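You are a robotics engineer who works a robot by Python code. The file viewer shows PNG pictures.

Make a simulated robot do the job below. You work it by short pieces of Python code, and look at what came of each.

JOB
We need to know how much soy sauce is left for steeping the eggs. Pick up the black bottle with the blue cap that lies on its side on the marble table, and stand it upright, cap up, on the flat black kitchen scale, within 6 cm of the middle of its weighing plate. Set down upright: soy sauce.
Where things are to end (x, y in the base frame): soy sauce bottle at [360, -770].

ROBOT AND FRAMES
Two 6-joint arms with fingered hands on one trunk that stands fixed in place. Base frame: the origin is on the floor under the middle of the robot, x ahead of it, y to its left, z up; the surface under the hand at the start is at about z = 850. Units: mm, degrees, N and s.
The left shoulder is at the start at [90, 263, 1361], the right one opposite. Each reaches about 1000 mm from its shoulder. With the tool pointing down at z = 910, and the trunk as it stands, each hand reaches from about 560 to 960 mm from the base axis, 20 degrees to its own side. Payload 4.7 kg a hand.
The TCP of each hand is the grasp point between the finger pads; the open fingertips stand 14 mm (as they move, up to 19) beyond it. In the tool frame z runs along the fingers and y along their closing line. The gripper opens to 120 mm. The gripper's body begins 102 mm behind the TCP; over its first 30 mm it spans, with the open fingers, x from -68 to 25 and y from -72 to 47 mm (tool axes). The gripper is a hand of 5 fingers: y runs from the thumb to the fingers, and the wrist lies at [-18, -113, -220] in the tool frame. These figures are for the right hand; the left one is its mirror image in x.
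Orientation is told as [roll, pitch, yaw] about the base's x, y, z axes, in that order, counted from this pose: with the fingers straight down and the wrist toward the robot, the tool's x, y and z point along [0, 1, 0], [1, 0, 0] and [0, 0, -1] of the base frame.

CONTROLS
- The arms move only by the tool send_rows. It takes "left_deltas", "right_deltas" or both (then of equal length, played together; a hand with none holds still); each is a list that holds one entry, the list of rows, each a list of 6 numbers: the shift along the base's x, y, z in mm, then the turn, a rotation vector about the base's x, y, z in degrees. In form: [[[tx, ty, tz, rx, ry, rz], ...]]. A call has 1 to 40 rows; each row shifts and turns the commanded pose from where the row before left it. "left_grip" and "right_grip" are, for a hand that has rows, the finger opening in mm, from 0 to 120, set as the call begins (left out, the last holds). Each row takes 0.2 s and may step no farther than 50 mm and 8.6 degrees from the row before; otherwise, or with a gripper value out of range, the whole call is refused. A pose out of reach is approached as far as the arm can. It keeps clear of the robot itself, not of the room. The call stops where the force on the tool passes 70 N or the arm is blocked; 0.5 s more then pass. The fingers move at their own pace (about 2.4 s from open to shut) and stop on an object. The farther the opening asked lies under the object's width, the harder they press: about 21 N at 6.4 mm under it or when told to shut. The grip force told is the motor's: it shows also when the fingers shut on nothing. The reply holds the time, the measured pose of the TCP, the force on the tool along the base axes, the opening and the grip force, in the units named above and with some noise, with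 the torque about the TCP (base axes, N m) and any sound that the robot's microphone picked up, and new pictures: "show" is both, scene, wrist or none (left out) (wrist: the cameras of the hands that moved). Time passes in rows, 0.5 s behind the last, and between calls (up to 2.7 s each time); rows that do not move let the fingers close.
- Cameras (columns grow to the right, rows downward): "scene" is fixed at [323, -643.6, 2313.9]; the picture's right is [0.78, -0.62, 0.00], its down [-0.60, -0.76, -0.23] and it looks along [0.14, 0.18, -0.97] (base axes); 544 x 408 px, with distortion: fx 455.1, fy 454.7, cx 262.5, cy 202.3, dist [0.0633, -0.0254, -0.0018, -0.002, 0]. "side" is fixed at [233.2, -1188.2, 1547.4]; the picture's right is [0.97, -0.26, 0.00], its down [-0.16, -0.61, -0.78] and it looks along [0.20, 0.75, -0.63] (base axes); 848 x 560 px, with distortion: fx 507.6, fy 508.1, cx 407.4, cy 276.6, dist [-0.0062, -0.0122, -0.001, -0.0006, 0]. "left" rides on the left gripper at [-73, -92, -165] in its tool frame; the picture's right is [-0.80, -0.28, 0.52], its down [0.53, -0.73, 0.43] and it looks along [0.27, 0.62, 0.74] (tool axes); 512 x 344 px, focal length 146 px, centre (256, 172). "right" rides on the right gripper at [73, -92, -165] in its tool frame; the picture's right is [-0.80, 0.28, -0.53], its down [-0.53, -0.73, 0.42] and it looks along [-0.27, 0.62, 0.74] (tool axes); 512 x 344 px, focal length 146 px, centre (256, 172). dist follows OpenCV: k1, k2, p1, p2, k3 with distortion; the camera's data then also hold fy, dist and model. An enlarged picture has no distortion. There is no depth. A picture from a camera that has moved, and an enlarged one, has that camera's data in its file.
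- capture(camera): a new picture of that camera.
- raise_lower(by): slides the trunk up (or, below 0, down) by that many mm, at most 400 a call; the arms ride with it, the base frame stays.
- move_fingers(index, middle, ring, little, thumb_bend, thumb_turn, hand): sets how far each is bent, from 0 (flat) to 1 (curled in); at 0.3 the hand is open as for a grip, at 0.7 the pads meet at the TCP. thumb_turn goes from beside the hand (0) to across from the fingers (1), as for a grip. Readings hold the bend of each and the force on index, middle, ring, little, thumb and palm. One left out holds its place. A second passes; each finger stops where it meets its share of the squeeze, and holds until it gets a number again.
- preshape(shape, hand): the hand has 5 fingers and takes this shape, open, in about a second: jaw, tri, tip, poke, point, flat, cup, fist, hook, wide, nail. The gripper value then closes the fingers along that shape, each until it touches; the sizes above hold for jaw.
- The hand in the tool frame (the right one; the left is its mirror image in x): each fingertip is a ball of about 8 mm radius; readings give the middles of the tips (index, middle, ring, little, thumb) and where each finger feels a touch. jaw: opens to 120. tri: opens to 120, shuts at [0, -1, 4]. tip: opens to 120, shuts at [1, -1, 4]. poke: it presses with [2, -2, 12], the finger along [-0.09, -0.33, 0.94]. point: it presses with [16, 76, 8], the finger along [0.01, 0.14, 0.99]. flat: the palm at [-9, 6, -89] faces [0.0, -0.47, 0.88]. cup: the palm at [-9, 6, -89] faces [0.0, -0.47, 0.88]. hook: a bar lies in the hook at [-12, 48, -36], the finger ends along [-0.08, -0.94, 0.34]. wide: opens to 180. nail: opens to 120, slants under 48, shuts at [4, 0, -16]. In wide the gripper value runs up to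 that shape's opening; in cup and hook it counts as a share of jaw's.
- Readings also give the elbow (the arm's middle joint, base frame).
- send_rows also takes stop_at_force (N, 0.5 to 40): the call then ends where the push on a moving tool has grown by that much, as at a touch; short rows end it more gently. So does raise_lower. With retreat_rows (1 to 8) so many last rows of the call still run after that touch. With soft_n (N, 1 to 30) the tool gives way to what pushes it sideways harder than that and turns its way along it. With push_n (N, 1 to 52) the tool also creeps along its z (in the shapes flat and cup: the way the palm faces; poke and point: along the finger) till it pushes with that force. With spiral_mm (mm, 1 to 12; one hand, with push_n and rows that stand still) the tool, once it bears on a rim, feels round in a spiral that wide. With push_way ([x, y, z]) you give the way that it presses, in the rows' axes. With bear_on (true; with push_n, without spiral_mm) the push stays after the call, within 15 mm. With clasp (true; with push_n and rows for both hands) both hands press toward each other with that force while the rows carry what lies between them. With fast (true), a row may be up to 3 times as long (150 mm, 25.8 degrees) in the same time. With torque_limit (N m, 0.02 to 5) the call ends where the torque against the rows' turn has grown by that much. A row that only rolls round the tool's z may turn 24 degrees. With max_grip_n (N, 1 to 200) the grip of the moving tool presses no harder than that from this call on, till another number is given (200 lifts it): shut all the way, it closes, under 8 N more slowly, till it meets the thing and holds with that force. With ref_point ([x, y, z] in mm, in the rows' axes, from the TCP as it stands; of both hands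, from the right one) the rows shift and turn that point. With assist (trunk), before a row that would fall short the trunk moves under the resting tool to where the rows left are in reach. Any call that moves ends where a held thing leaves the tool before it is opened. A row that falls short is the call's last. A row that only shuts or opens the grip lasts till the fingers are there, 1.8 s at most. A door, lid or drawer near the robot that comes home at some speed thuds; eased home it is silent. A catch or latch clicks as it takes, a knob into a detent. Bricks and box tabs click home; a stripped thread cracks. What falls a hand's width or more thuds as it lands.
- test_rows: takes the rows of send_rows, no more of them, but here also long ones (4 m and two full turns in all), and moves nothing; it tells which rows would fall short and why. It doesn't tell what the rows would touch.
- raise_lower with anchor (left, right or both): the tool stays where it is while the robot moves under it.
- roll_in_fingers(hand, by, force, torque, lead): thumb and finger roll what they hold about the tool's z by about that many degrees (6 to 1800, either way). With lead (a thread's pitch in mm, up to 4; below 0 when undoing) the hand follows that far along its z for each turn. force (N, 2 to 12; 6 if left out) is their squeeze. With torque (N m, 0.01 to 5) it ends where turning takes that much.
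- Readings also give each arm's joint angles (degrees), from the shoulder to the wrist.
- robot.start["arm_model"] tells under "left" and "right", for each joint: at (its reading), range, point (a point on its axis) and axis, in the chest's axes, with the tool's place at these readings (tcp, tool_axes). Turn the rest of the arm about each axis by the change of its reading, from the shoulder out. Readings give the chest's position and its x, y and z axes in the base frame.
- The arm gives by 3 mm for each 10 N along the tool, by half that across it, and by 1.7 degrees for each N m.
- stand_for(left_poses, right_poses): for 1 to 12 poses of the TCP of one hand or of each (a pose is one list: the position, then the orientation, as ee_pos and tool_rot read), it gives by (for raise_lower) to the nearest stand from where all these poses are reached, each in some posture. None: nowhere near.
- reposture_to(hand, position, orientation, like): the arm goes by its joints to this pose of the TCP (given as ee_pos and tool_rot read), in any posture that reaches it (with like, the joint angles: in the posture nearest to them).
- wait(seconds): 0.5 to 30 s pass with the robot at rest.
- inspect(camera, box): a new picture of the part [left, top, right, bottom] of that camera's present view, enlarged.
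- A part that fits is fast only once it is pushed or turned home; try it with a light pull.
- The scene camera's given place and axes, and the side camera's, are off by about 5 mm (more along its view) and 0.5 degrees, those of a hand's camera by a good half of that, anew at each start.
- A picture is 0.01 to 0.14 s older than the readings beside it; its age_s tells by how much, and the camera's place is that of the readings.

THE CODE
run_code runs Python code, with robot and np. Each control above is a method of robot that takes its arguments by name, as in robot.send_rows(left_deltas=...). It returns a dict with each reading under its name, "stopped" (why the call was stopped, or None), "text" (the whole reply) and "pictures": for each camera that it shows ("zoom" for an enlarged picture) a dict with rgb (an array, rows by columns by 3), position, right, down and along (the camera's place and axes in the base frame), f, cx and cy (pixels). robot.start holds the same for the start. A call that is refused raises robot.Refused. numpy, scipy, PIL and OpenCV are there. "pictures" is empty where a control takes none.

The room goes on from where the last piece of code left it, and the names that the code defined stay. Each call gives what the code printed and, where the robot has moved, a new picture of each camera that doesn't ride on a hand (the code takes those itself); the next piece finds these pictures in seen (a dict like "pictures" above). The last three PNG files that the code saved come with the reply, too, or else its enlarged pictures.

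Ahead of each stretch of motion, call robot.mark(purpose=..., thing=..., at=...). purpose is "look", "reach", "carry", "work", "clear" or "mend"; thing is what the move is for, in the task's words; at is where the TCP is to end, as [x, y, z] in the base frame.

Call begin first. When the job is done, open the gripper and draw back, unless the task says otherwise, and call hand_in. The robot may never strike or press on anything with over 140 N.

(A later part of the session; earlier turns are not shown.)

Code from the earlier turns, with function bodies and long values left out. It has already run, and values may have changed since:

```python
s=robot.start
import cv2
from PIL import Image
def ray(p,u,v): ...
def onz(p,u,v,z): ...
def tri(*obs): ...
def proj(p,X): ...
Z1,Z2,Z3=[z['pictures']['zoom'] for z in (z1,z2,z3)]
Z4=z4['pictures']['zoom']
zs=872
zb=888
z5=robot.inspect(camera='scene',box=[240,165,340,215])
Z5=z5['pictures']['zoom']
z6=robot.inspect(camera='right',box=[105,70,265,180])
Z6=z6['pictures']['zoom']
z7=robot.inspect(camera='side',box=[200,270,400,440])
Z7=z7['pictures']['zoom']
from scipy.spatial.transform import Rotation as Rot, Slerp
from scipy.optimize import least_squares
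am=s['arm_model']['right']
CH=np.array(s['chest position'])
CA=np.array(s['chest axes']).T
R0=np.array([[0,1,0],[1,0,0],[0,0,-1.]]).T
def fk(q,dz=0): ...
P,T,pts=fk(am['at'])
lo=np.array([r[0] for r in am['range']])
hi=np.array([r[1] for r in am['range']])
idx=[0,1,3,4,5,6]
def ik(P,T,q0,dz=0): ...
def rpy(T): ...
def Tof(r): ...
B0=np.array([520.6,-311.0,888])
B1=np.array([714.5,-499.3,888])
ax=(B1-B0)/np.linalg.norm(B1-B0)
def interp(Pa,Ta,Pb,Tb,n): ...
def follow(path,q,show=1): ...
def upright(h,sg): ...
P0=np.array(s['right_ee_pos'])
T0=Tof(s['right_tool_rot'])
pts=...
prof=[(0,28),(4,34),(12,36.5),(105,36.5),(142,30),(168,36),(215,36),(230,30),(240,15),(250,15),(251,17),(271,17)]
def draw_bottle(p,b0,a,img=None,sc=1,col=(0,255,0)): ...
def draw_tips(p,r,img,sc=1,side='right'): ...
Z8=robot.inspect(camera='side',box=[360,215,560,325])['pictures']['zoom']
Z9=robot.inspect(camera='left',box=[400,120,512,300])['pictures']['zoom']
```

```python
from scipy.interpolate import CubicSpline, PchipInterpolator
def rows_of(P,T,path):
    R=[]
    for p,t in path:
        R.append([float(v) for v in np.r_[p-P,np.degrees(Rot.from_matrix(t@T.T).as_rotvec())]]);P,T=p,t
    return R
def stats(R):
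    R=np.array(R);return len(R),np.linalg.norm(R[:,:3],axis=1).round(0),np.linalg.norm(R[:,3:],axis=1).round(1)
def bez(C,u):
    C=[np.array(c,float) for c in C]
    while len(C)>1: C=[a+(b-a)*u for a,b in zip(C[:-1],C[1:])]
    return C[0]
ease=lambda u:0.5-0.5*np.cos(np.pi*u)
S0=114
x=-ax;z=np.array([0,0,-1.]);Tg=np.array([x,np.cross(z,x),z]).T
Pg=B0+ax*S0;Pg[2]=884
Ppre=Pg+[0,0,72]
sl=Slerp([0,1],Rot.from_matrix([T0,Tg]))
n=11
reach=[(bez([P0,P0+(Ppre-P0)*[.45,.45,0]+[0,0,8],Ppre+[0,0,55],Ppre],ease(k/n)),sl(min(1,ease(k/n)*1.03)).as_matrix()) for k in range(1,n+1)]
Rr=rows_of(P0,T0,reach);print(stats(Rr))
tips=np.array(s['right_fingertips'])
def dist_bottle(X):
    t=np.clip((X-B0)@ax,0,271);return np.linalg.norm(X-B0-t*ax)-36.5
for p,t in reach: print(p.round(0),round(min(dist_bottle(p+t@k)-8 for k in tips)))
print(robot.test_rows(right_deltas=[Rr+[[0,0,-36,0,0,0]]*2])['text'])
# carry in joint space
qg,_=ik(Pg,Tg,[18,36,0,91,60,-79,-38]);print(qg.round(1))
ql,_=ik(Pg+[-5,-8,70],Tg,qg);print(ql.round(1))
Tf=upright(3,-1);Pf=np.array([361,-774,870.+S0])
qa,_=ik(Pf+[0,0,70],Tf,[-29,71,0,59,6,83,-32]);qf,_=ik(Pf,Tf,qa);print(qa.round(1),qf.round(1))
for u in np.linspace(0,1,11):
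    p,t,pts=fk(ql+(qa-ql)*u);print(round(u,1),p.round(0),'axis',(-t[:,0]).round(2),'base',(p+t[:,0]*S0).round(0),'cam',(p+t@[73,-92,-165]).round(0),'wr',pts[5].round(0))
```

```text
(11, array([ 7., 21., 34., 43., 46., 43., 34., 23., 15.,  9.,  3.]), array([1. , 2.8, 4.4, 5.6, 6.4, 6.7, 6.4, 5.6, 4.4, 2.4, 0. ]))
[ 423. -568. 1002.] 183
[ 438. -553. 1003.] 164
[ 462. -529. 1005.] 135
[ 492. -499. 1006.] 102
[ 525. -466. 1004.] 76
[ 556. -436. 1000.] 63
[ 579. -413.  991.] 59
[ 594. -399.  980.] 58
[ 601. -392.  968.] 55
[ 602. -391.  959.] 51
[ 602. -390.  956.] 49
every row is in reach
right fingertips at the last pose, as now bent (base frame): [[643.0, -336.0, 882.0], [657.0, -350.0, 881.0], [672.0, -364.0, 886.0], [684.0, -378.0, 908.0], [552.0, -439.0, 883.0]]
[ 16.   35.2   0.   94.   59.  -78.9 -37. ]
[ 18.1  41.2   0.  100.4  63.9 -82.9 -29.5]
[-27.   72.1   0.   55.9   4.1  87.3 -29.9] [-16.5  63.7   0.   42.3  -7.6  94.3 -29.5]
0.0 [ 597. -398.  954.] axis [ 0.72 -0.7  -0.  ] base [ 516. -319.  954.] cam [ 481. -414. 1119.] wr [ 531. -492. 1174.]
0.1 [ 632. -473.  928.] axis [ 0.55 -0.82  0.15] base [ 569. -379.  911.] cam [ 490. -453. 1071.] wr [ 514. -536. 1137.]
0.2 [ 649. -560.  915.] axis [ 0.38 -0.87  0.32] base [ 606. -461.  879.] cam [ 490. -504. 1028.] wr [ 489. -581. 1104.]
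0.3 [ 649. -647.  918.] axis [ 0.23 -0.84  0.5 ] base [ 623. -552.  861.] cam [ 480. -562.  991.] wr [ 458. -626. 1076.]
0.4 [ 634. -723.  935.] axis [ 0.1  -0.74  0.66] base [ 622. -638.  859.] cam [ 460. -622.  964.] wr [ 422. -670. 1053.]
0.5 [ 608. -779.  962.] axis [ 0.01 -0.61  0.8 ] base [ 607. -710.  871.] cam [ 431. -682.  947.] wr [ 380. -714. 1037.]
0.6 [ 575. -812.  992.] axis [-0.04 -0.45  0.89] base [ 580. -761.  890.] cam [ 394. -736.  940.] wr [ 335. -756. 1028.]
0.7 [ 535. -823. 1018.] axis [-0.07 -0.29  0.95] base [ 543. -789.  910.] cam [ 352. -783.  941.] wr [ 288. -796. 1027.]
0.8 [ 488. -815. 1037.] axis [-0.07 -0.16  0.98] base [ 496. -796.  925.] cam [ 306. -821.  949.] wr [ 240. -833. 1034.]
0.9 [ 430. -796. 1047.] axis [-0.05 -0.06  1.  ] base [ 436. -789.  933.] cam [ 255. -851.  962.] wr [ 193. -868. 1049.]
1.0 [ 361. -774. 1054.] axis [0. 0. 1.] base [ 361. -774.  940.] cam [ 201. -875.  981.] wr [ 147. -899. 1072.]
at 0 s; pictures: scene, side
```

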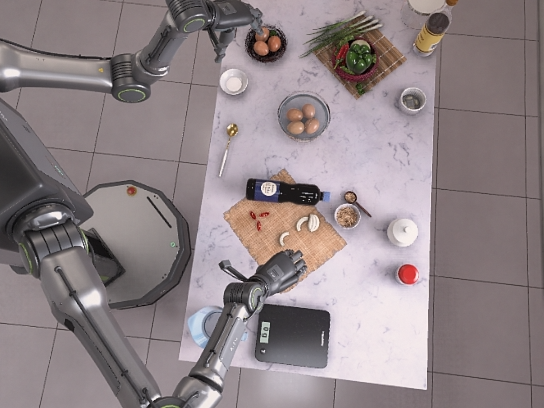

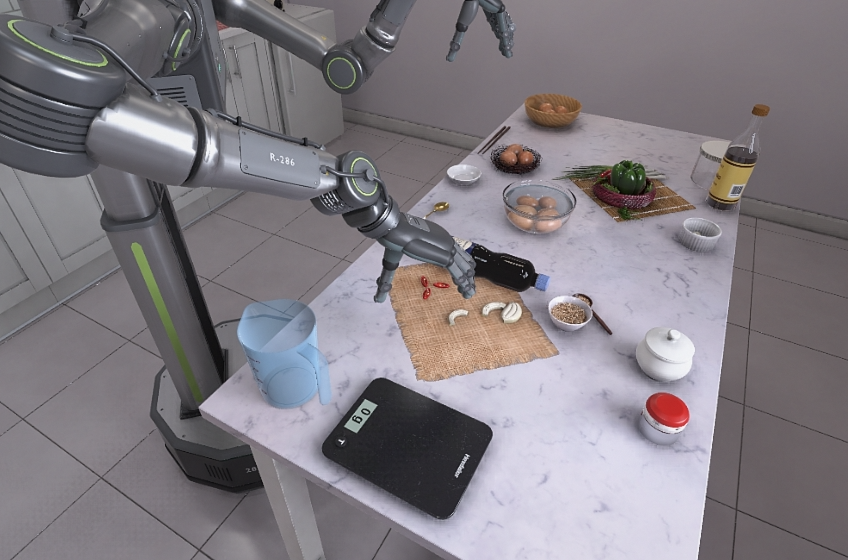

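```python
def fk_full(q,dz=0):
    R=np.eye(3);t=np.zeros(3);pts=[];axs=[]
    for i in range(7):
        p=np.array(am['point'][i]);a=np.array(am['axis'][i])
        pts.append(CA@(R@p+t)+CH+[0,0,dz]);axs.append(CA@R@a)
        if np.linalg.norm(a)>0:
            Ri=Rot.from_rotvec(a/np.linalg.norm(a)*np.radians(q[i]-am['at'][i])).as_matrix()
            t=R@(p-Ri@p)+t;R=R@Ri
    return np.array(pts),np.array(axs)
def arm_spheres(q,dz=0):
    pts,axs=fk_full(q,dz);S=[]
    for u in np.linspace(0,1,7): S.append((pts[2]+(pts[3]-pts[2])*u,58))
    for d in (-30,0,30): S.append((pts[3]+axs[3]*d,68))
    a=pts[4]-axs[4]*70
    for u in np.linspace(0,1,9): S.append((a+(pts[5]-a)*u,52-8*u))
    S.append((pts[5],52));S.append((pts[6],50))
    return S
ims=[]
for c in ('scene','side'):
    p=s['pictures'][c];sc=2 if c=='scene' else 1.3
    img=cv2.resize(p['rgb'],None,fx=sc,fy=sc,interpolation=cv2.INTER_CUBIC).copy()
    for X,r in arm_spheres(am['at']):
        uv=(proj(p,X)+.5)*sc-.5;rad=r*p['f']*sc/((X-p['position'])@p['along'])
        cv2.circle(img,tuple(uv.round().astype(int)),int(rad),(255,255,0),1,cv2.LINE_AA)
    for zz,rr in ((853,52),(1000,60)):
        L=[(proj(p,[185+rr*np.cos(k),-598+rr*np.sin(k),zz])+.5)*sc-.5 for k in np.linspace(0,6.284,40)]
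        cv2.polylines(img,[np.array(L).round().astype(np.int32)],False,(255,0,0),1,cv2.LINE_AA)
    Image.fromarray(img).save('arm_'+c+'.png')
JP=[[185+r*np.cos(k),-598+r*np.sin(k),z] for k in np.linspace(0,6.284,36) for z,r in ((1002,60),(1002,30),(960,58),(920,56),(880,54))]
JP+=[[140,-533,1002]]+[[a,b,z] for a,b in ((232,-665),(245,-685),(255,-680),(240,-692)) for z in (990,960,930,900,875)]
JP=np.array(JP)
def jug_clear(S): return min(np.linalg.norm(JP-X,axis=1).min()-r for X,r in S)
for dz in (0,50,80,105):
    for phi in (-10,0,10,20):
        T=Rot.from_rotvec(ax*np.radians(phi)).as_matrix()@Tg
        q,e=ik(Pg,T,qg,dz);pts,_=fk_full(q,dz)
        print(dz,phi,'z',T[:,2].round(2),q.round(0),round(e,1),'elb',pts[3].round(0),'clear',round(jug_clear(arm_spheres(q,dz))))
for dz in (0,50,80,105):
    for h in (-10,-5,0,5):
        q,e=ik(Pf,upright(h,-1),qf,dz);print(dz,h,q.round(0),round(e,1),round(jug_clear(arm_spheres(q,dz))))
```

```text
0 -10 z [-0.12 -0.12 -0.98] [ 20.  32.   0.  93.  50. -90. -35.] 0.0 elb [ 252. -481. 1024.] clear -4
0 0 z [ 0.  0. -1.] [ 16.  35.   0.  94.  59. -79. -37.] 0.0 elb [ 219. -506. 1025.] clear -25
0 10 z [ 0.12  0.12 -0.98] [ 12.  38.   0.  94.  69. -68. -42.] 0.0 elb [ 188. -523. 1026.] clear -39
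0 20 z [ 0.24  0.25 -0.94] [  8.  39.   0.  91.  81. -58. -52.] 0.0 elb [ 162. -532. 1026.] clear -42
50 -10 z [-0.12 -0.12 -0.98] [ 19.  29.   0.  87.  47. -85. -40.] 0.0 elb [ 242. -465. 1059.] clear 26
50 0 z [ 0.  0. -1.] [ 15.  32.   0.  88.  57. -75. -43.] 0.0 elb [ 212. -487. 1059.] clear 11
50 10 z [ 0.12  0.12 -0.98] [ 11.  34.   0.  87.  68. -65. -49.] 0.0 elb [ 184. -503. 1060.] clear -7
50 20 z [ 0.24  0.25 -0.94] [  8.  35.   0.  85.  82. -57. -60.] 0.0 elb [ 162. -511. 1059.] clear -18
80 -10 z [-0.12 -0.12 -0.98] [ 18.  27.   0.  84.  46. -82. -43.] 0.0 elb [ 239. -455. 1082.] clear 48
80 0 z [ 0.  0. -1.] [ 14.  30.   0.  84.  56. -72. -47.] 0.0 elb [ 209. -476. 1082.] clear 34
80 10 z [ 0.12  0.12 -0.98] [ 11.  32.   0.  83.  68. -63. -54.] 0.0 elb [ 184. -491. 1082.] clear 14
80 20 z [ 0.24  0.25 -0.94] [  8.  33.   0.  80.  82. -56. -65.] 0.0 elb [ 164. -499. 1082.] clear 4
105 -10 z [-0.12 -0.12 -0.98] [ 18.  26.   0.  80.  45. -79. -45.] 0.0 elb [ 237. -447. 1102.] clear 67
105 0 z [ 0.  0. -1.] [ 14.  29.   0.  81.  56. -70. -50.] 0.0 elb [ 209. -467. 1102.] clear 50
105 10 z [ 0.12  0.12 -0.98] [ 11.  31.   0.  79.  69. -62. -58.] 0.0 elb [ 185. -481. 1102.] clear 33
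105 20 z [ 0.24  0.25 -0.94] [  9.  32.   0.  76.  84. -56. -69.] 0.0 elb [ 167. -489. 1101.] clear 24
0 -10 [-29.  65.   0.  62.   7.  73. -37.] 0.0 97
0 -5 [-25.  65.   0.  55.   1.  80. -33.] 0.0 110
0 0 [-20.  64.   0.  48.  -4.  89. -31.] 0.0 122
0 5 [-14.  63.   0.  38. -10.  98. -29.] 0.0 104
50 -10 [-22.  59.   0.  52.  -1.  78. -36.] 0.0 97
50 -5 [-17.  59.   0.  43.  -6.  86. -33.] 0.0 110
50 0 [-11.  59.   0.  33. -12.  97. -32.] 0.0 110
50 5 [  3.  58.   0.  10. -24. 114. -34.] 0.9 80
80 -10 [-17.  56.   0.  44.  -5.  82. -36.] 0.0 97
80 -5 [-12.  56.   0.  33. -11.  92. -34.] 0.0 110
80 0 [  1.  55.   0.  10. -22. 110. -36.] 0.7 94
80 5 [  2.  56.   0.  10. -25. 112. -36.] 13.6 99
105 -10 [-13.  53.   0.  35.  -9.  87. -37.] 0.0 97
105 -5 [ -3.  53.   0.  16. -18. 102. -37.] 0.0 99
105 0 [  1.  54.   0.  10. -23. 108. -38.] 11.9 100
105 5 [  2.  55.   0.  10. -26. 110. -38.] 24.7 107
at 0 s; pictures: arm_scene.png, arm_side.png
```

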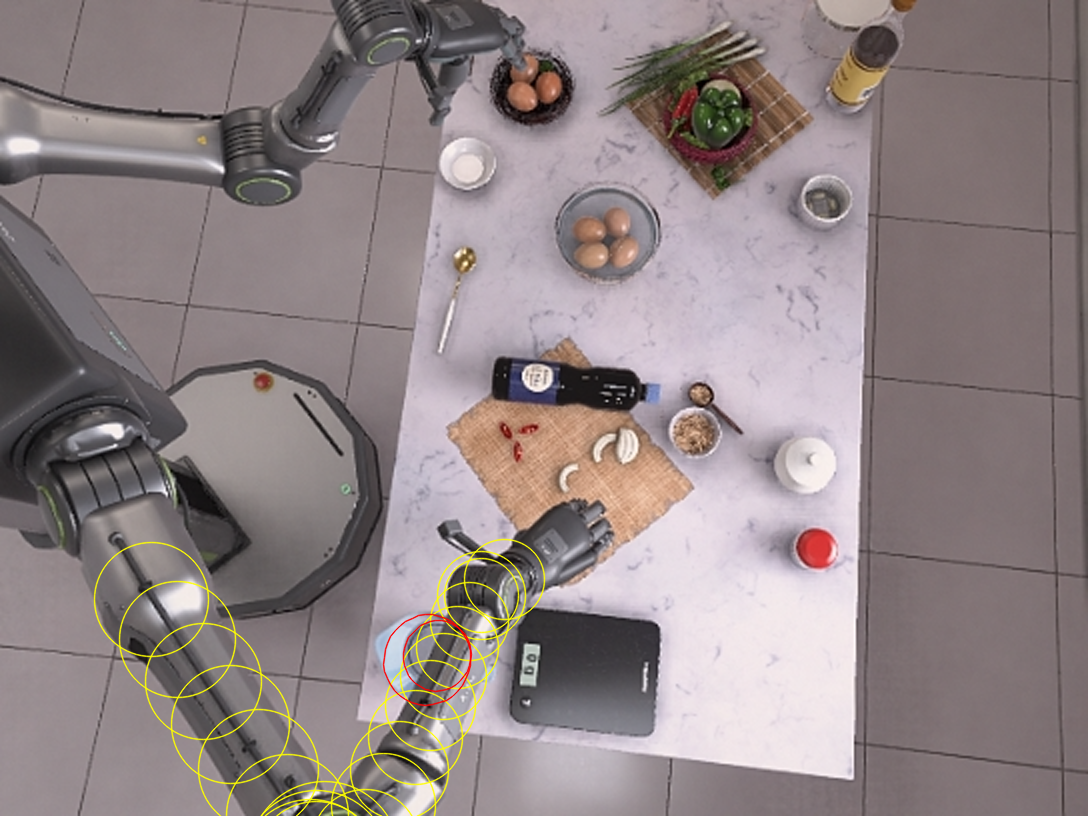

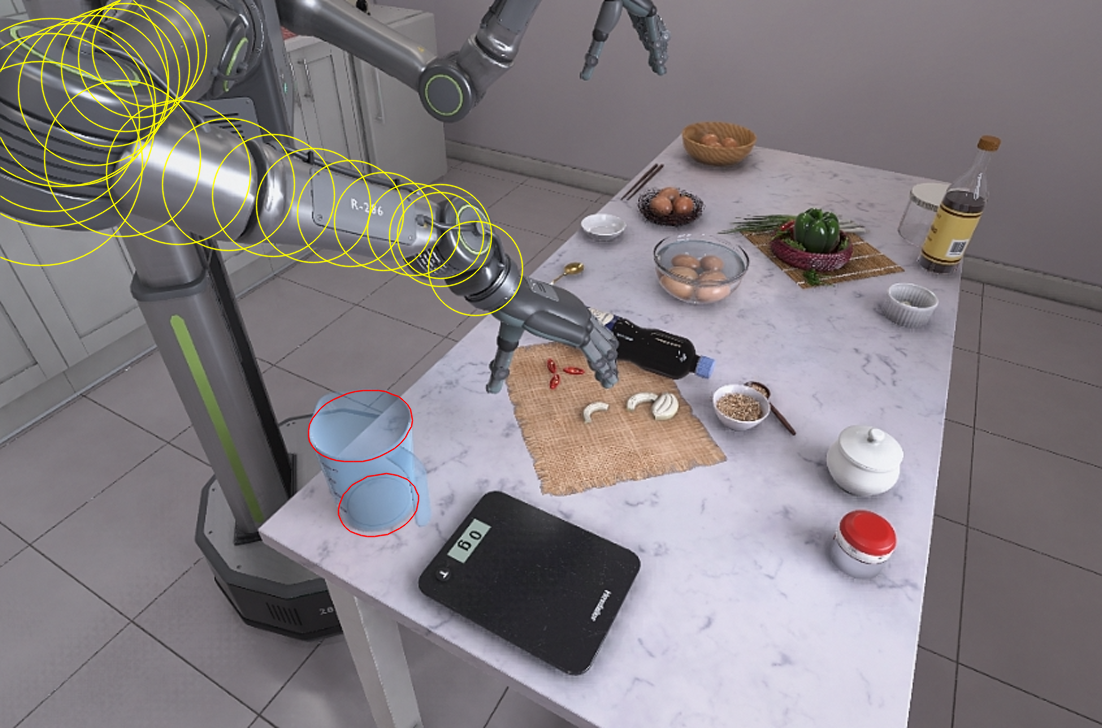

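```python
def Tgrasp(phi,th,a=ax):
    x=-a;z=np.array([0,0,-1.]);z=z-x*(x@z);z/=np.linalg.norm(z);T=np.array([x,np.cross(z,x),z]).T
    return Rot.from_rotvec(a*np.radians(phi)).as_matrix()@T@Rot.from_euler('y',th,degrees=True).as_matrix()
def Tfin(h,th): return upright(h,-1)@Rot.from_euler('y',th,degrees=True).as_matrix()
# conservative spheres of the hand (tool frame), with its camera
HS=[(np.array([xx,yy,zz]),r) for xx in (5,-20,-45) for yy,zz,r in ((58,-15,14),(60,-45,16),(25,-85,24),(0,-115,28),(-35,-145,32))]
HS+=[(np.array(v[:3]),v[3]) for v in ((0,-50,0,12),(0,-60,-45,18),(0,-55,-100,26),(-18,-75,-175,45),(73,-92,-165,28),(45,-92,-175,18))]
def hand_spheres(P,T): return [(P+T@c,r) for c,r in HS]
for dz in (60,80,100):
  for th in (0,8):
    for phi in (0,-8):
        T=Tgrasp(phi,th);q,e=ik(Pg,T,qg,dz)
        print('G',dz,th,phi,T[:,2].round(2),q.round(0),round(e,1),round(jug_clear(arm_spheres(q,dz))),'low tip',round(min((Pg+T@k)[2] for k in tips)-8))
    for h in (-10,-5,0,5):
        T=Tfin(h,th);q,e=ik(Pf,T,qf,dz);print('   F',dz,th,h,T[:,2].round(2),q.round(0),round(e,1),round(jug_clear(hand_spheres(Pf,T))))
p=Z8;img=p['rgb'].copy()
Zh=robot.inspect(camera='side',box=[300,140,500,320])['pictures']['zoom'];img=Zh['rgb'].copy();p=Zh
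for X,r in hand_spheres(P0,T0):
    uv=proj(p,X);rad=r*p['f']/((X-p['position'])@p['along']);cv2.circle(img,tuple(uv.round().astype(int)),int(rad),(255,255,0),1,cv2.LINE_AA)
Image.fromarray(img).save('hs.png')
Zj=robot.inspect(camera='scene',box=[175,270,295,360])['pictures']['zoom'];Image.fromarray(Zj['rgb']).save('zj.png')
print({a:(b if a!='rgb' else b.shape) for a,b in Zj.items()})
```

```text
G 60 0 0 [ 0.  0. -1.] [ 15.  31.   0.  87.  57. -74. -44.] 0.0 18 low tip 871
G 60 0 -8 [-0.1  -0.1  -0.99] [ 18.  29.   0.  87.  49. -82. -41.] 0.0 29 low tip 862
   F 60 0 -10 [ 0.98 -0.17  0.  ] [-21.  58.   0.  49.  -2.  79. -36.] 0.0 35
   F 60 0 -5 [ 1.   -0.09  0.  ] [-16.  58.   0.  40.  -8.  88. -34.] 0.0 40
   F 60 0 0 [1. 0. 0.] [ -9.  58.   0.  29. -14.  99. -33.] 0.0 44
   F 60 0 5 [1.   0.09 0.  ] [  2.  57.   0.  10. -25. 113. -35.] 5.1 50
G 60 8 0 [-0.1   0.1  -0.99] [ 18.  32.   0.  80.  64. -77. -44.] 0.0 29 low tip 869
G 60 8 -8 [-0.2  -0.   -0.98] [ 21.  30.   0.  80.  55. -84. -41.] 0.0 42 low tip 860
   F 60 8 -10 [ 0.98 -0.17 -0.14] [-24.  61.   0.  56.  -4.  72. -29.] 0.0 35
   F 60 8 -5 [ 0.99 -0.09 -0.14] [-20.  61.   0.  48.  -9.  80. -27.] 0.0 39
   F 60 8 0 [ 0.99  0.   -0.14] [-15.  61.   0.  40. -15.  90. -26.] 0.0 43
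   F 60 8 5 [ 0.99  0.09 -0.14] [ -7.  60.   0.  28. -22. 101. -27.] 0.0 49
G 80 0 0 [ 0.  0. -1.] [ 14.  30.   0.  84.  56. -72. -47.] 0.0 34 low tip 871
G 80 0 -8 [-0.1  -0.1  -0.99] [ 17.  28.   0.  84.  48. -80. -43.] 0.0 44 low tip 862
   F 80 0 -10 [ 0.98 -0.17  0.  ] [-17.  56.   0.  44.  -5.  82. -36.] 0.0 35
   F 80 0 -5 [ 1.   -0.09  0.  ] [-12.  56.   0.  33. -11.  92. -34.] 0.0 40
   F 80 0 0 [1. 0. 0.] [  1.  55.   0.  10. -22. 110. -36.] 0.7 44
   F 80 0 5 [1.   0.09 0.  ] [  2.  56.   0.  10. -25. 112. -36.] 13.6 50
G 80 8 0 [-0.1   0.1  -0.99] [ 17.  31.   0.  77.  63. -76. -47.] 0.0 45 low tip 869
G 80 8 -8 [-0.2  -0.   -0.98] [ 20.  29.   0.  77.  54. -82. -43.] 0.0 58 low tip 860
   F 80 8 -10 [ 0.98 -0.17 -0.14] [-22.  59.   0.  51.  -7.  74. -29.] 0.0 35
   F 80 8 -5 [ 0.99 -0.09 -0.14] [-17.  59.   0.  43. -12.  83. -28.] 0.0 39
   F 80 8 0 [ 0.99  0.   -0.14] [-11.  59.   0.  33. -18.  93. -27.] 0.0 43
   F 80 8 5 [ 0.99  0.09 -0.14] [  3.  58.   0.  10. -30. 110. -32.] 0.8 49
G 100 0 0 [ 0.  0. -1.] [ 14.  29.   0.  81.  56. -71. -49.] 0.0 47 low tip 871
G 100 0 -8 [-0.1  -0.1  -0.99] [ 17.  27.   0.  81.  47. -78. -45.] 0.0 60 low tip 862
   F 100 0 -10 [ 0.98 -0.17  0.  ] [-14.  54.   0.  37.  -8.  86. -36.] 0.0 35
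   F 100 0 -5 [ 1.   -0.09  0.  ] [ -6.  54.   0.  22. -16.  99. -36.] 0.0 40
   F 100 0 0 [1. 0. 0.] [  1.  54.   0.  10. -23. 108. -37.] 9.7 44
   F 100 0 5 [1.   0.09 0.  ] [  2.  55.   0.  10. -26. 111. -37.] 22.4 50
G 100 8 0 [-0.1   0.1  -0.99] [ 17.  30.   0.  74.  63. -74. -50.] 0.0 58 low tip 869
G 100 8 -8 [-0.2  -0.   -0.98] [ 20.  28.   0.  74.  54. -80. -45.] 0.0 74 low tip 860
   F 100 8 -10 [ 0.98 -0.17 -0.14] [-19.  57.   0.  46. -10.  77. -30.] 0.0 35
   F 100 8 -5 [ 0.99 -0.09 -0.14] [-13.  57.   0.  37. -15.  87. -29.] 0.0 39
   F 100 8 0 [ 0.99  0.   -0.14] [ -5.  56.   0.  22. -23.  99. -30.] 0.0 43
   F 100 8 5 [ 0.99  0.09 -0.14] [  3.  57.   0.  10. -31. 109. -33.] 9.2 49
{'position': array([ 323. , -643.6, 2313.9]), 'right': array([ 0.7835, -0.6214,  0.    ]), 'down': array([-0.6046, -0.7623, -0.2309]), 'along': array([ 0.1435,  0.1809, -0.973 ]), 'f': 2068.9, 'cx': 396.0, 'cy': -305.7, 'age_s': 0.117, 'rgb': (410, 544, 3)}
at 0 s; pictures: hs.png, zj.png
```

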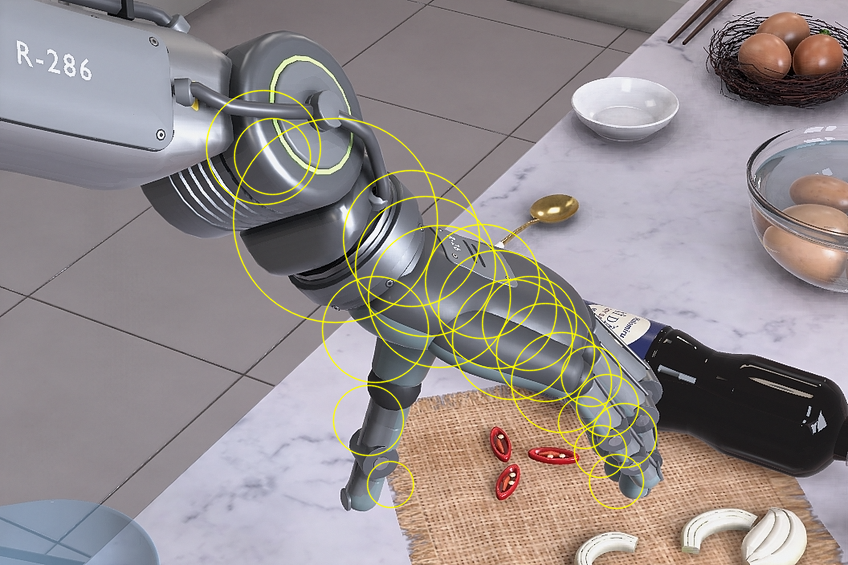

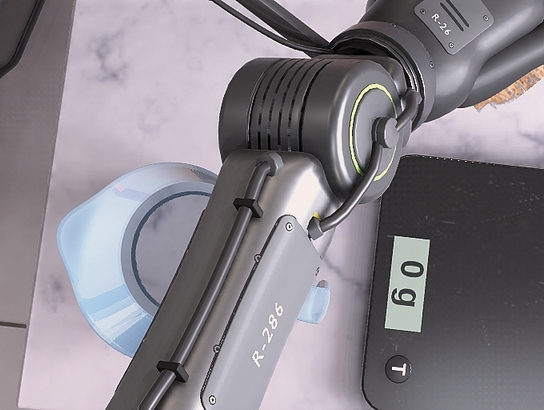

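```python
TH=4;PHI=-4
Tg=Tgrasp(PHI,TH);Pg=B0+ax*S0;Pg[2]=885
robot.mark(purpose='reach',thing='soy sauce bottle',at=[float(v) for v in Pg.round(0)])
r=robot.raise_lower(by=90,anchor='right');print(r['text'])
Pc=np.array(r['right_ee_pos']);Tc=Tof(r['right_tool_rot'])
Ppre=Pg-Tg[:,2]*68
sl=Slerp([0,1],Rot.from_matrix([Tc,Tg]));n=11
reach=[(bez([Pc,Pc+(Ppre-Pc)*[.45,.45,0]+[0,0,6],Ppre-Tg[:,2]*50,Ppre],ease(k/n)),sl(ease(k/n)).as_matrix()) for k in range(1,n+1)]
Rr=rows_of(Pc,Tc,reach);print(stats(Rr))
dz=r['chest position'][2]-CH[2];q=np.array(r['right_joint angles']);cl=[]
for p,t in reach:
    q,e=ik(p,t,q,dz);cl.append(round(jug_clear(arm_spheres(q,dz))))
print(dz,cl)
if r['stopped'] is None and dz>75 and min(cl)>40:
    r=robot.send_rows(right_deltas=[Rr],show='wrist');print(r['text'])
    Pc,Tc=Ppre,Tg
    W=r['pictures']['right']
    Image.fromarray(draw_tips(W,r,draw_bottle(W,B0,ax,sc=2),sc=2)).save('w.png')
```

```text
t: 2.3
left_ee_pos: [706.4, -58.6, 1302.6]
left_tool_rot: [0.1, 0.1, 0.1]
left_ft_force: [-0.7, -0.1, 0.3]
left_wrist_torque: [0.01, 0.03, 0.02]
left_gripper_width: 119.5
left_grasp_force: 0.0
left_shape: jaw
left_bend: [0.3, 0.3, 0.3, 0.3, 0.3, 0.97]
left_finger forces: [0.1, 0.1, 0.0, 0.0, 0.0, 0.0]
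left_fingertips: [[-7.3, 67.6, 4.0], [13.3, 67.0, 5.2], [33.4, 69.2, -0.2], [51.2, 66.1, -21.2], [0.2, -68.8, 2.8]]
left_joint angles: [64.9, -17.4, 0.0, 89.0, -19.2, -114.8, 17.7]
left_elbow: [422.9, 66.6, 1265.3]
right_ee_pos: [418.4, -573.5, 1002.3]
right_tool_rot: [0.2, 0.1, 0.2]
right_ft_force: [-0.7, 0.5, 0.0]
right_wrist_torque: [0.04, 0.03, -0.02]
right_gripper_width: 120.0
right_grasp_force: 0.0
right_shape: jaw
right_bend: [0.3, 0.3, 0.3, 0.3, 0.3, 0.97]
right_finger forces: [0.1, 0.0, 0.0, 0.0, 0.0, 0.0]
right_fingertips: [[6.6, 68.3, 4.2], [-14.0, 68.2, 4.6], [-32.7, 69.5, -0.5], [-51.3, 67.1, -22.9], [0.7, -69.4, 2.5]]
right_joint angles: [-23.0, 70.7, 0.0, 117.6, 47.5, -44.4, 27.9]
right_elbow: [-9.7, -670.6, 1304.4]
trunk travel left (down, up): [-916.0, 24.0]
chest position: [5.0, -4.9, 1437.1]
chest axes: [[1.0, 0.0, -0.0032], [0.0, 1.0, 0.0031], [0.0032, -0.0031, 1.0]]
(11, array([ 7., 22., 35., 44., 48., 44., 35., 23., 14.,  8.,  3.]), array([0.9, 2.7, 4.3, 5.5, 6.3, 6.5, 6.3, 5.5, 4.3, 2.7, 0.9]))
87.5 [153, 164, 155, 103, 64, 44, 41, 49, 57, 59, 60]
t: 5.7
left_ee_pos: [706.4, -58.3, 1303.0]
left_tool_rot: [0.1, 0.1, 0.1]
left_ft_force: [0.6, -0.3, -0.8]
left_wrist_torque: [-0.01, 0.01, -0.01]
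left_gripper_width: 119.5
left_grasp_force: 0.1
left_shape: jaw
left_bend: [0.3, 0.3, 0.3, 0.3, 0.3, 0.97]
left_finger forces: [0.0, 0.0, 0.0, 0.1, 0.1, 0.0]
left_fingertips: [[-7.3, 67.6, 4.0], [13.3, 67.0, 5.2], [33.4, 69.2, -0.2], [51.2, 66.1, -21.2], [0.2, -68.8, 2.8]]
left_joint angles: [64.9, -17.6, 0.0, 89.2, -19.5, -114.9, 17.6]
left_elbow: [423.3, 66.2, 1264.6]
right_ee_pos: [607.8, -389.3, 954.1]
right_tool_rot: [3.9, 3.9, 45.5]
right_ft_force: [0.4, 0.8, 0.1]
right_wrist_torque: [-0.05, -0.02, 0.0]
right_gripper_width: 120.0
right_grasp_force: 0.0
right_shape: jaw
right_bend: [0.3, 0.3, 0.3, 0.3, 0.3, 0.97]
right_finger forces: [0.0, 0.0, 0.0, 0.0, 0.0, 0.0]
right_fingertips: [[6.6, 68.3, 4.2], [-14.0, 68.2, 4.6], [-32.7, 69.5, -0.5], [-51.3, 67.1, -22.9], [0.7, -69.4, 2.5]]
right_joint angles: [18.4, 33.4, 0.0, 89.9, 57.4, -83.2, -36.5]
right_elbow: [236.8, -492.0, 1114.3]
right joints allow a turn about the tool's z of: [130.0, -60.0]
trunk travel left (down, up): [-916.0, 24.0]
chest position: [5.8, -3.1, 1437.4]
chest axes: [[1.0, 0.0, -0.0043], [0.0, 1.0, 0.0022], [0.0043, -0.0022, 1.0]]
at 6 s; pictures: scene, side, w.png
```

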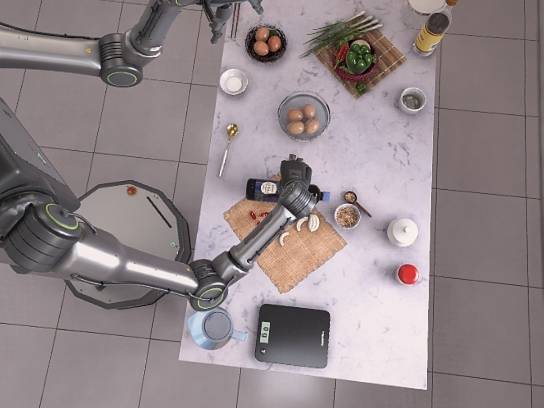

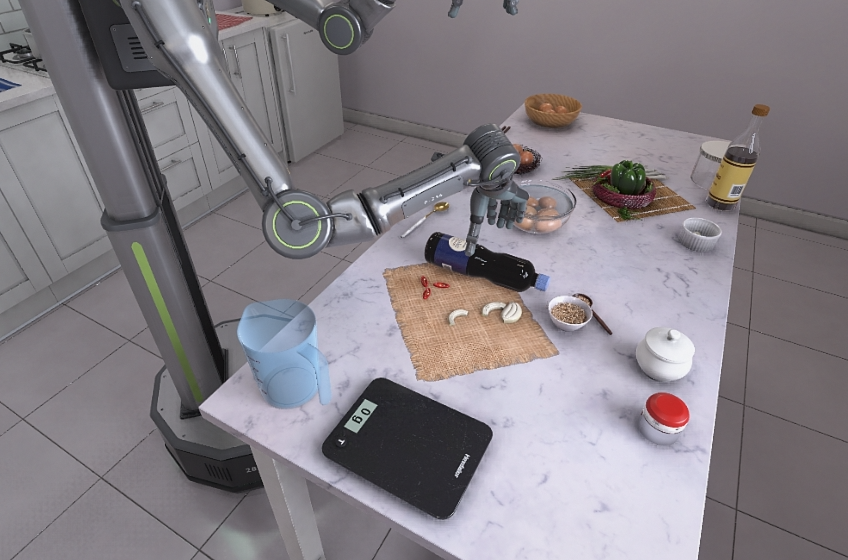

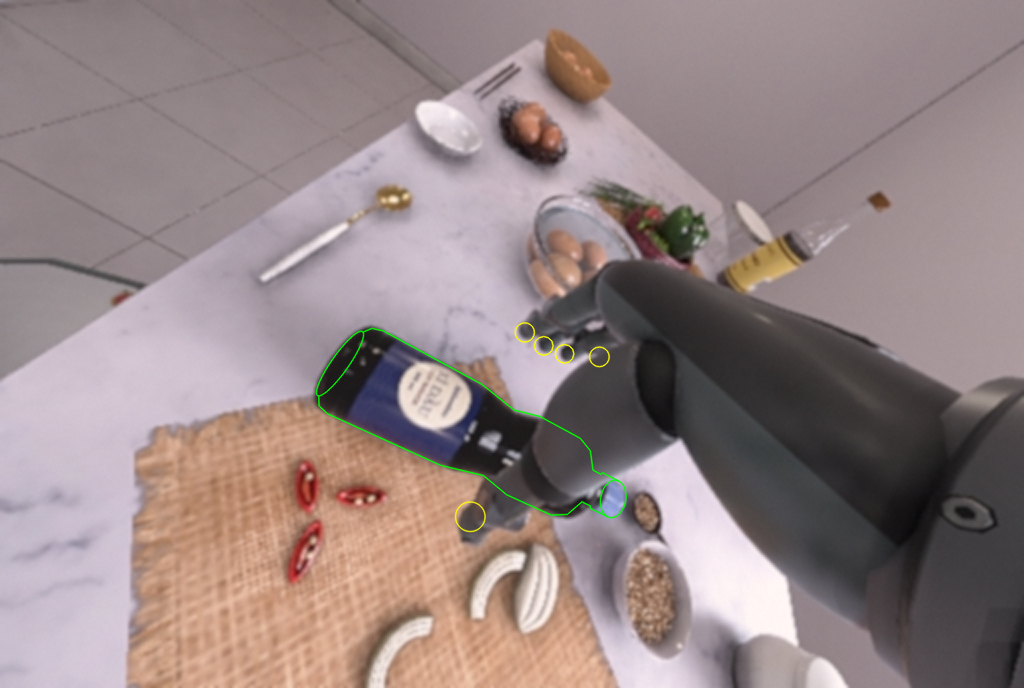

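```python
Za=robot.inspect(camera='right',box=[140,150,330,278])['pictures']['zoom']
Image.fromarray(draw_bottle(Za,B0,ax,sc=2)).save('a.png')
Zb=robot.inspect(camera='side',box=[410,195,570,301])['pictures']['zoom']
Image.fromarray(draw_tips(Zb,r,draw_bottle(Zb,B0,ax))).save('b.png')
Zj=robot.inspect(camera='scene',box=[175,285,275,360])['pictures']['zoom']
img=cv2.resize(Zj['rgb'],None,fx=2,fy=2,interpolation=cv2.INTER_CUBIC).copy()
for X in JP:
    if X[2]>950: cv2.circle(img,tuple(((proj(Zj,X)+.5)*2).round().astype(int)),2,(255,0,0),-1)
Image.fromarray(img).save('c.png')
print('chili',tri((Z6,216,239),(W,180.5,248.5)),tri((Z1,156,294),(Z2,63,424)))
```

```text
chili (array([ 514.2, -408.2,  859.7]), [np.float64(1.2), np.float64(1.2)]) (array([ 516.9, -409.2,  856.1]), [np.float64(0.1), np.float64(0.1)])
at 6 s; pictures: a.png, b.png, c.png
```

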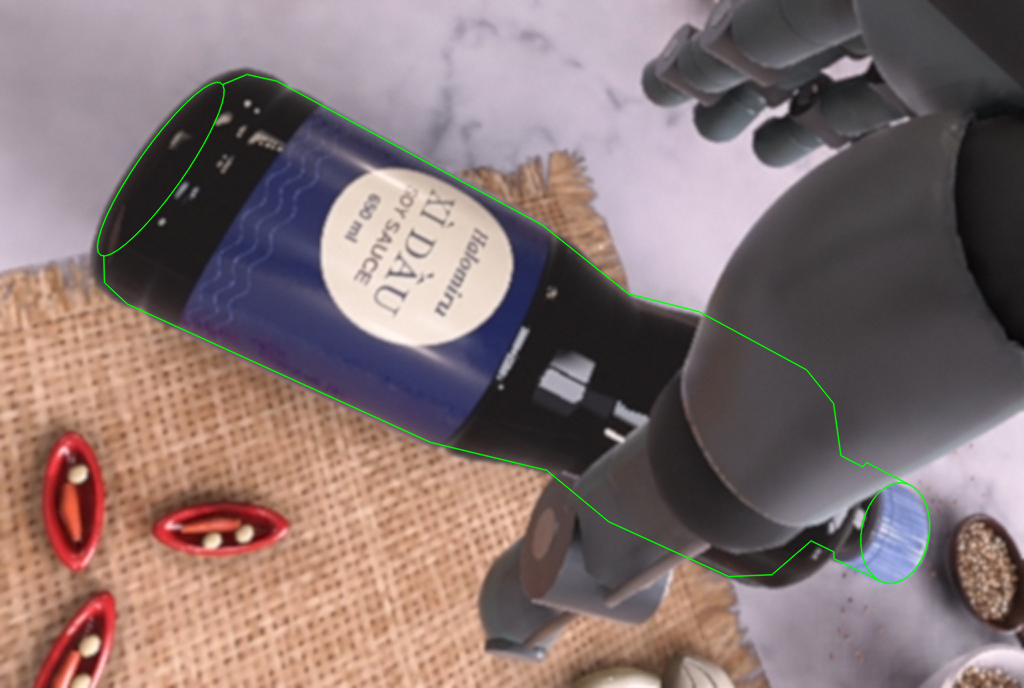

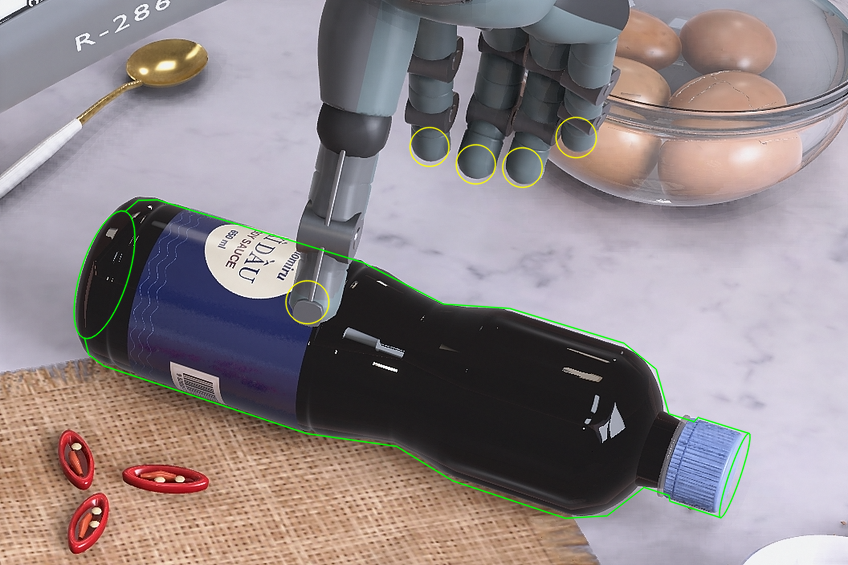

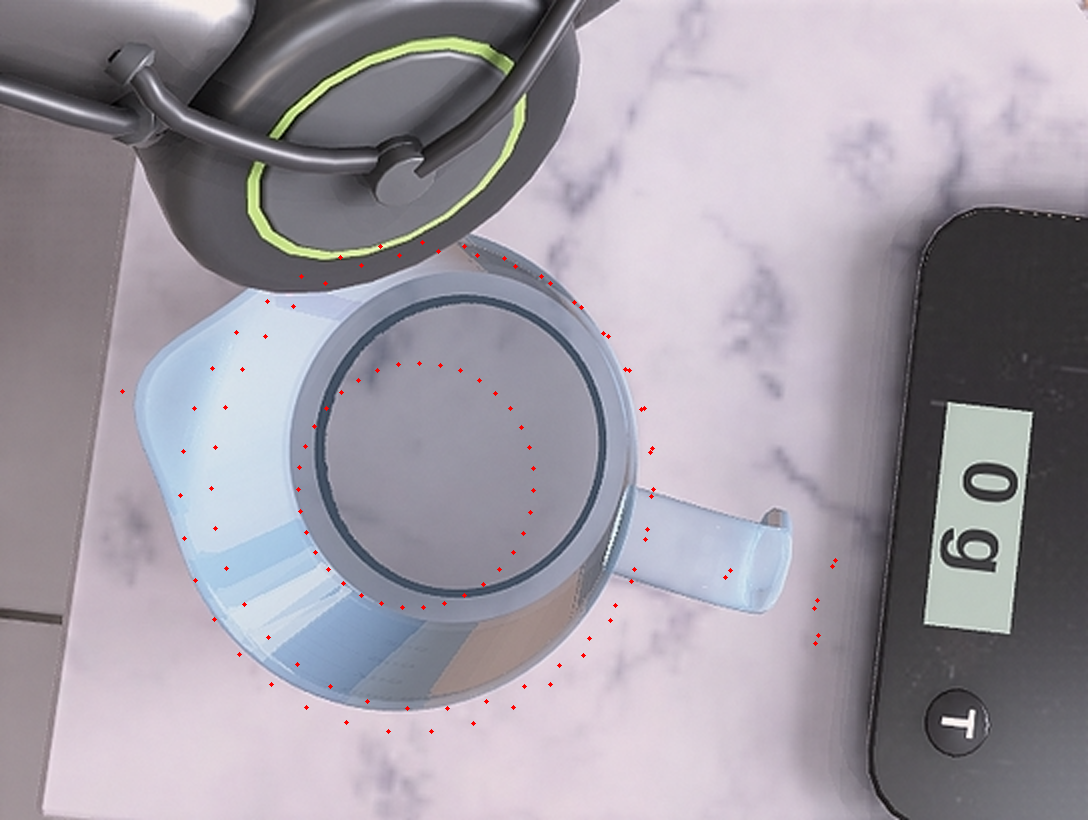

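```python
n=5
path=[(Pc+(Pg-Pc)*ease(k/n),Tg) for k in range(1,n+1)]
R=rows_of(Pc,Tc,path);print(stats(R))
r=robot.send_rows(right_deltas=[R],right_grip=104)
def brief(r):
    for k in ('t','stopped','right_ee_pos','right_tool_rot','right_ft_force','right_wrist_torque','right_gripper_width','right_grasp_force','right_finger forces','right_fingertips','right_joint angles','right_elbow','chest position'): print(k,r.get(k))
brief(r);Pc,Tc=Pg.copy(),Tg
if r['stopped'] is None and np.linalg.norm(r['right_ft_force'])<5:
    r=robot.send_rows(right_deltas=[[[0,0,0,0,0,0]]],right_grip=0,show='wrist');print(r['text'])
    W=r['pictures']['right']
    Image.fromarray(draw_tips(W,r,draw_bottle(W,B0,ax,sc=2),sc=2)).save('w.png')
    Zb=robot.inspect(camera='side',box=[410,195,570,301])['pictures']['zoom']
    Image.fromarray(draw_tips(Zb,r,draw_bottle(Zb,B0,ax))).save('b.png')
```

```text
(5, array([ 6., 17., 21., 17.,  6.]), array([0., 0., 0., 0., 0.]))
t 7.4
stopped None
right_ee_pos [600.0, -389.2, 884.5]
right_tool_rot [4.0, 4.0, 45.7]
right_ft_force [0.0, 0.7, 0.0]
right_wrist_torque [0.01, 0.0, 0.02]
right_gripper_width 104.3
right_grasp_force 0.1
right_finger forces [0.0, 0.0, 0.0, 0.0, 0.1, 0.0]
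right_fingertips [[6.9, 60.4, 4.3], [-12.6, 60.8, 5.4], [-32.9, 60.6, 0.0], [-50.5, 57.5, -16.9], [-0.4, -62.9, 4.4]]
right_joint angles [16.1, 29.7, 0.0, 82.9, 55.0, -77.5, -43.8]
right_elbow [221.4, -471.6, 1091.6]
chest position [5.8, -3.0, 1437.4]
t: 10.2
left_ee_pos: [706.6, -58.3, 1302.9]
left_tool_rot: [0.1, 0.1, 0.1]
left_ft_force: [-0.4, -0.2, -0.1]
left_mean force: [0.03, -0.01, 0.1]
left_wrist_torque: [0.0, -0.01, 0.0]
left_gripper_width: 119.5
left_grasp_force: 0.0
left_shape: jaw
left_bend: [0.3, 0.3, 0.3, 0.3, 0.3, 0.97]
left_finger forces: [0.0, 0.1, 0.1, 0.0, 0.0, 0.0]
left_fingertips: [[-7.3, 67.6, 4.0], [13.3, 67.0, 5.2], [33.4, 69.2, -0.2], [51.2, 66.1, -21.2], [0.2, -68.8, 2.8]]
left_joint angles: [64.9, -17.6, 0.0, 89.2, -19.5, -115.0, 17.6]
left_elbow: [423.3, 66.2, 1264.6]
right_ee_pos: [600.3, -389.3, 884.0]
right_tool_rot: [4.1, 3.9, 45.6]
right_ft_force: [-0.2, -0.3, 0.7]
right_mean force: [0.37, 0.28, 0.01]
right_wrist_torque: [0.01, 0.0, 0.03]
right_gripper_width: 59.5
right_grasp_force: 21.0
right_shape: jaw
right_bend: [0.49, 0.52, 0.54, 0.54, 0.5, 1.0]
right_finger forces: [10.4, 7.3, 2.2, 0.5, 18.7, 0.0]
right_fingertips: [[7.6, 40.0, 4.8], [-13.4, 35.8, 5.2], [-32.5, 33.0, 0.2], [-51.3, 35.6, -15.2], [0.4, -41.3, 3.7]]
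right_touch: [[7.0, 34.3, 3.8], [-11.6, 30.1, 4.1], [-33.7, 27.3, -0.6], [-52.6, 28.2, -13.4], [1.8, -35.7, 2.2]]
right_joint angles: [16.1, 29.7, 0.0, 82.8, 55.1, -77.4, -43.9]
right_elbow: [221.4, -471.6, 1091.6]
right joints allow a turn about the tool's z of: [150.0, -100.0]
trunk travel left (down, up): [-916.0, 24.0]
chest position: [6.1, -3.1, 1437.4]
chest axes: [[1.0, 0.0, -0.0045], [0.0, 1.0, 0.0022], [0.0045, -0.0022, 1.0]]
at 10 s; pictures: scene, side, w.png, b.png
```

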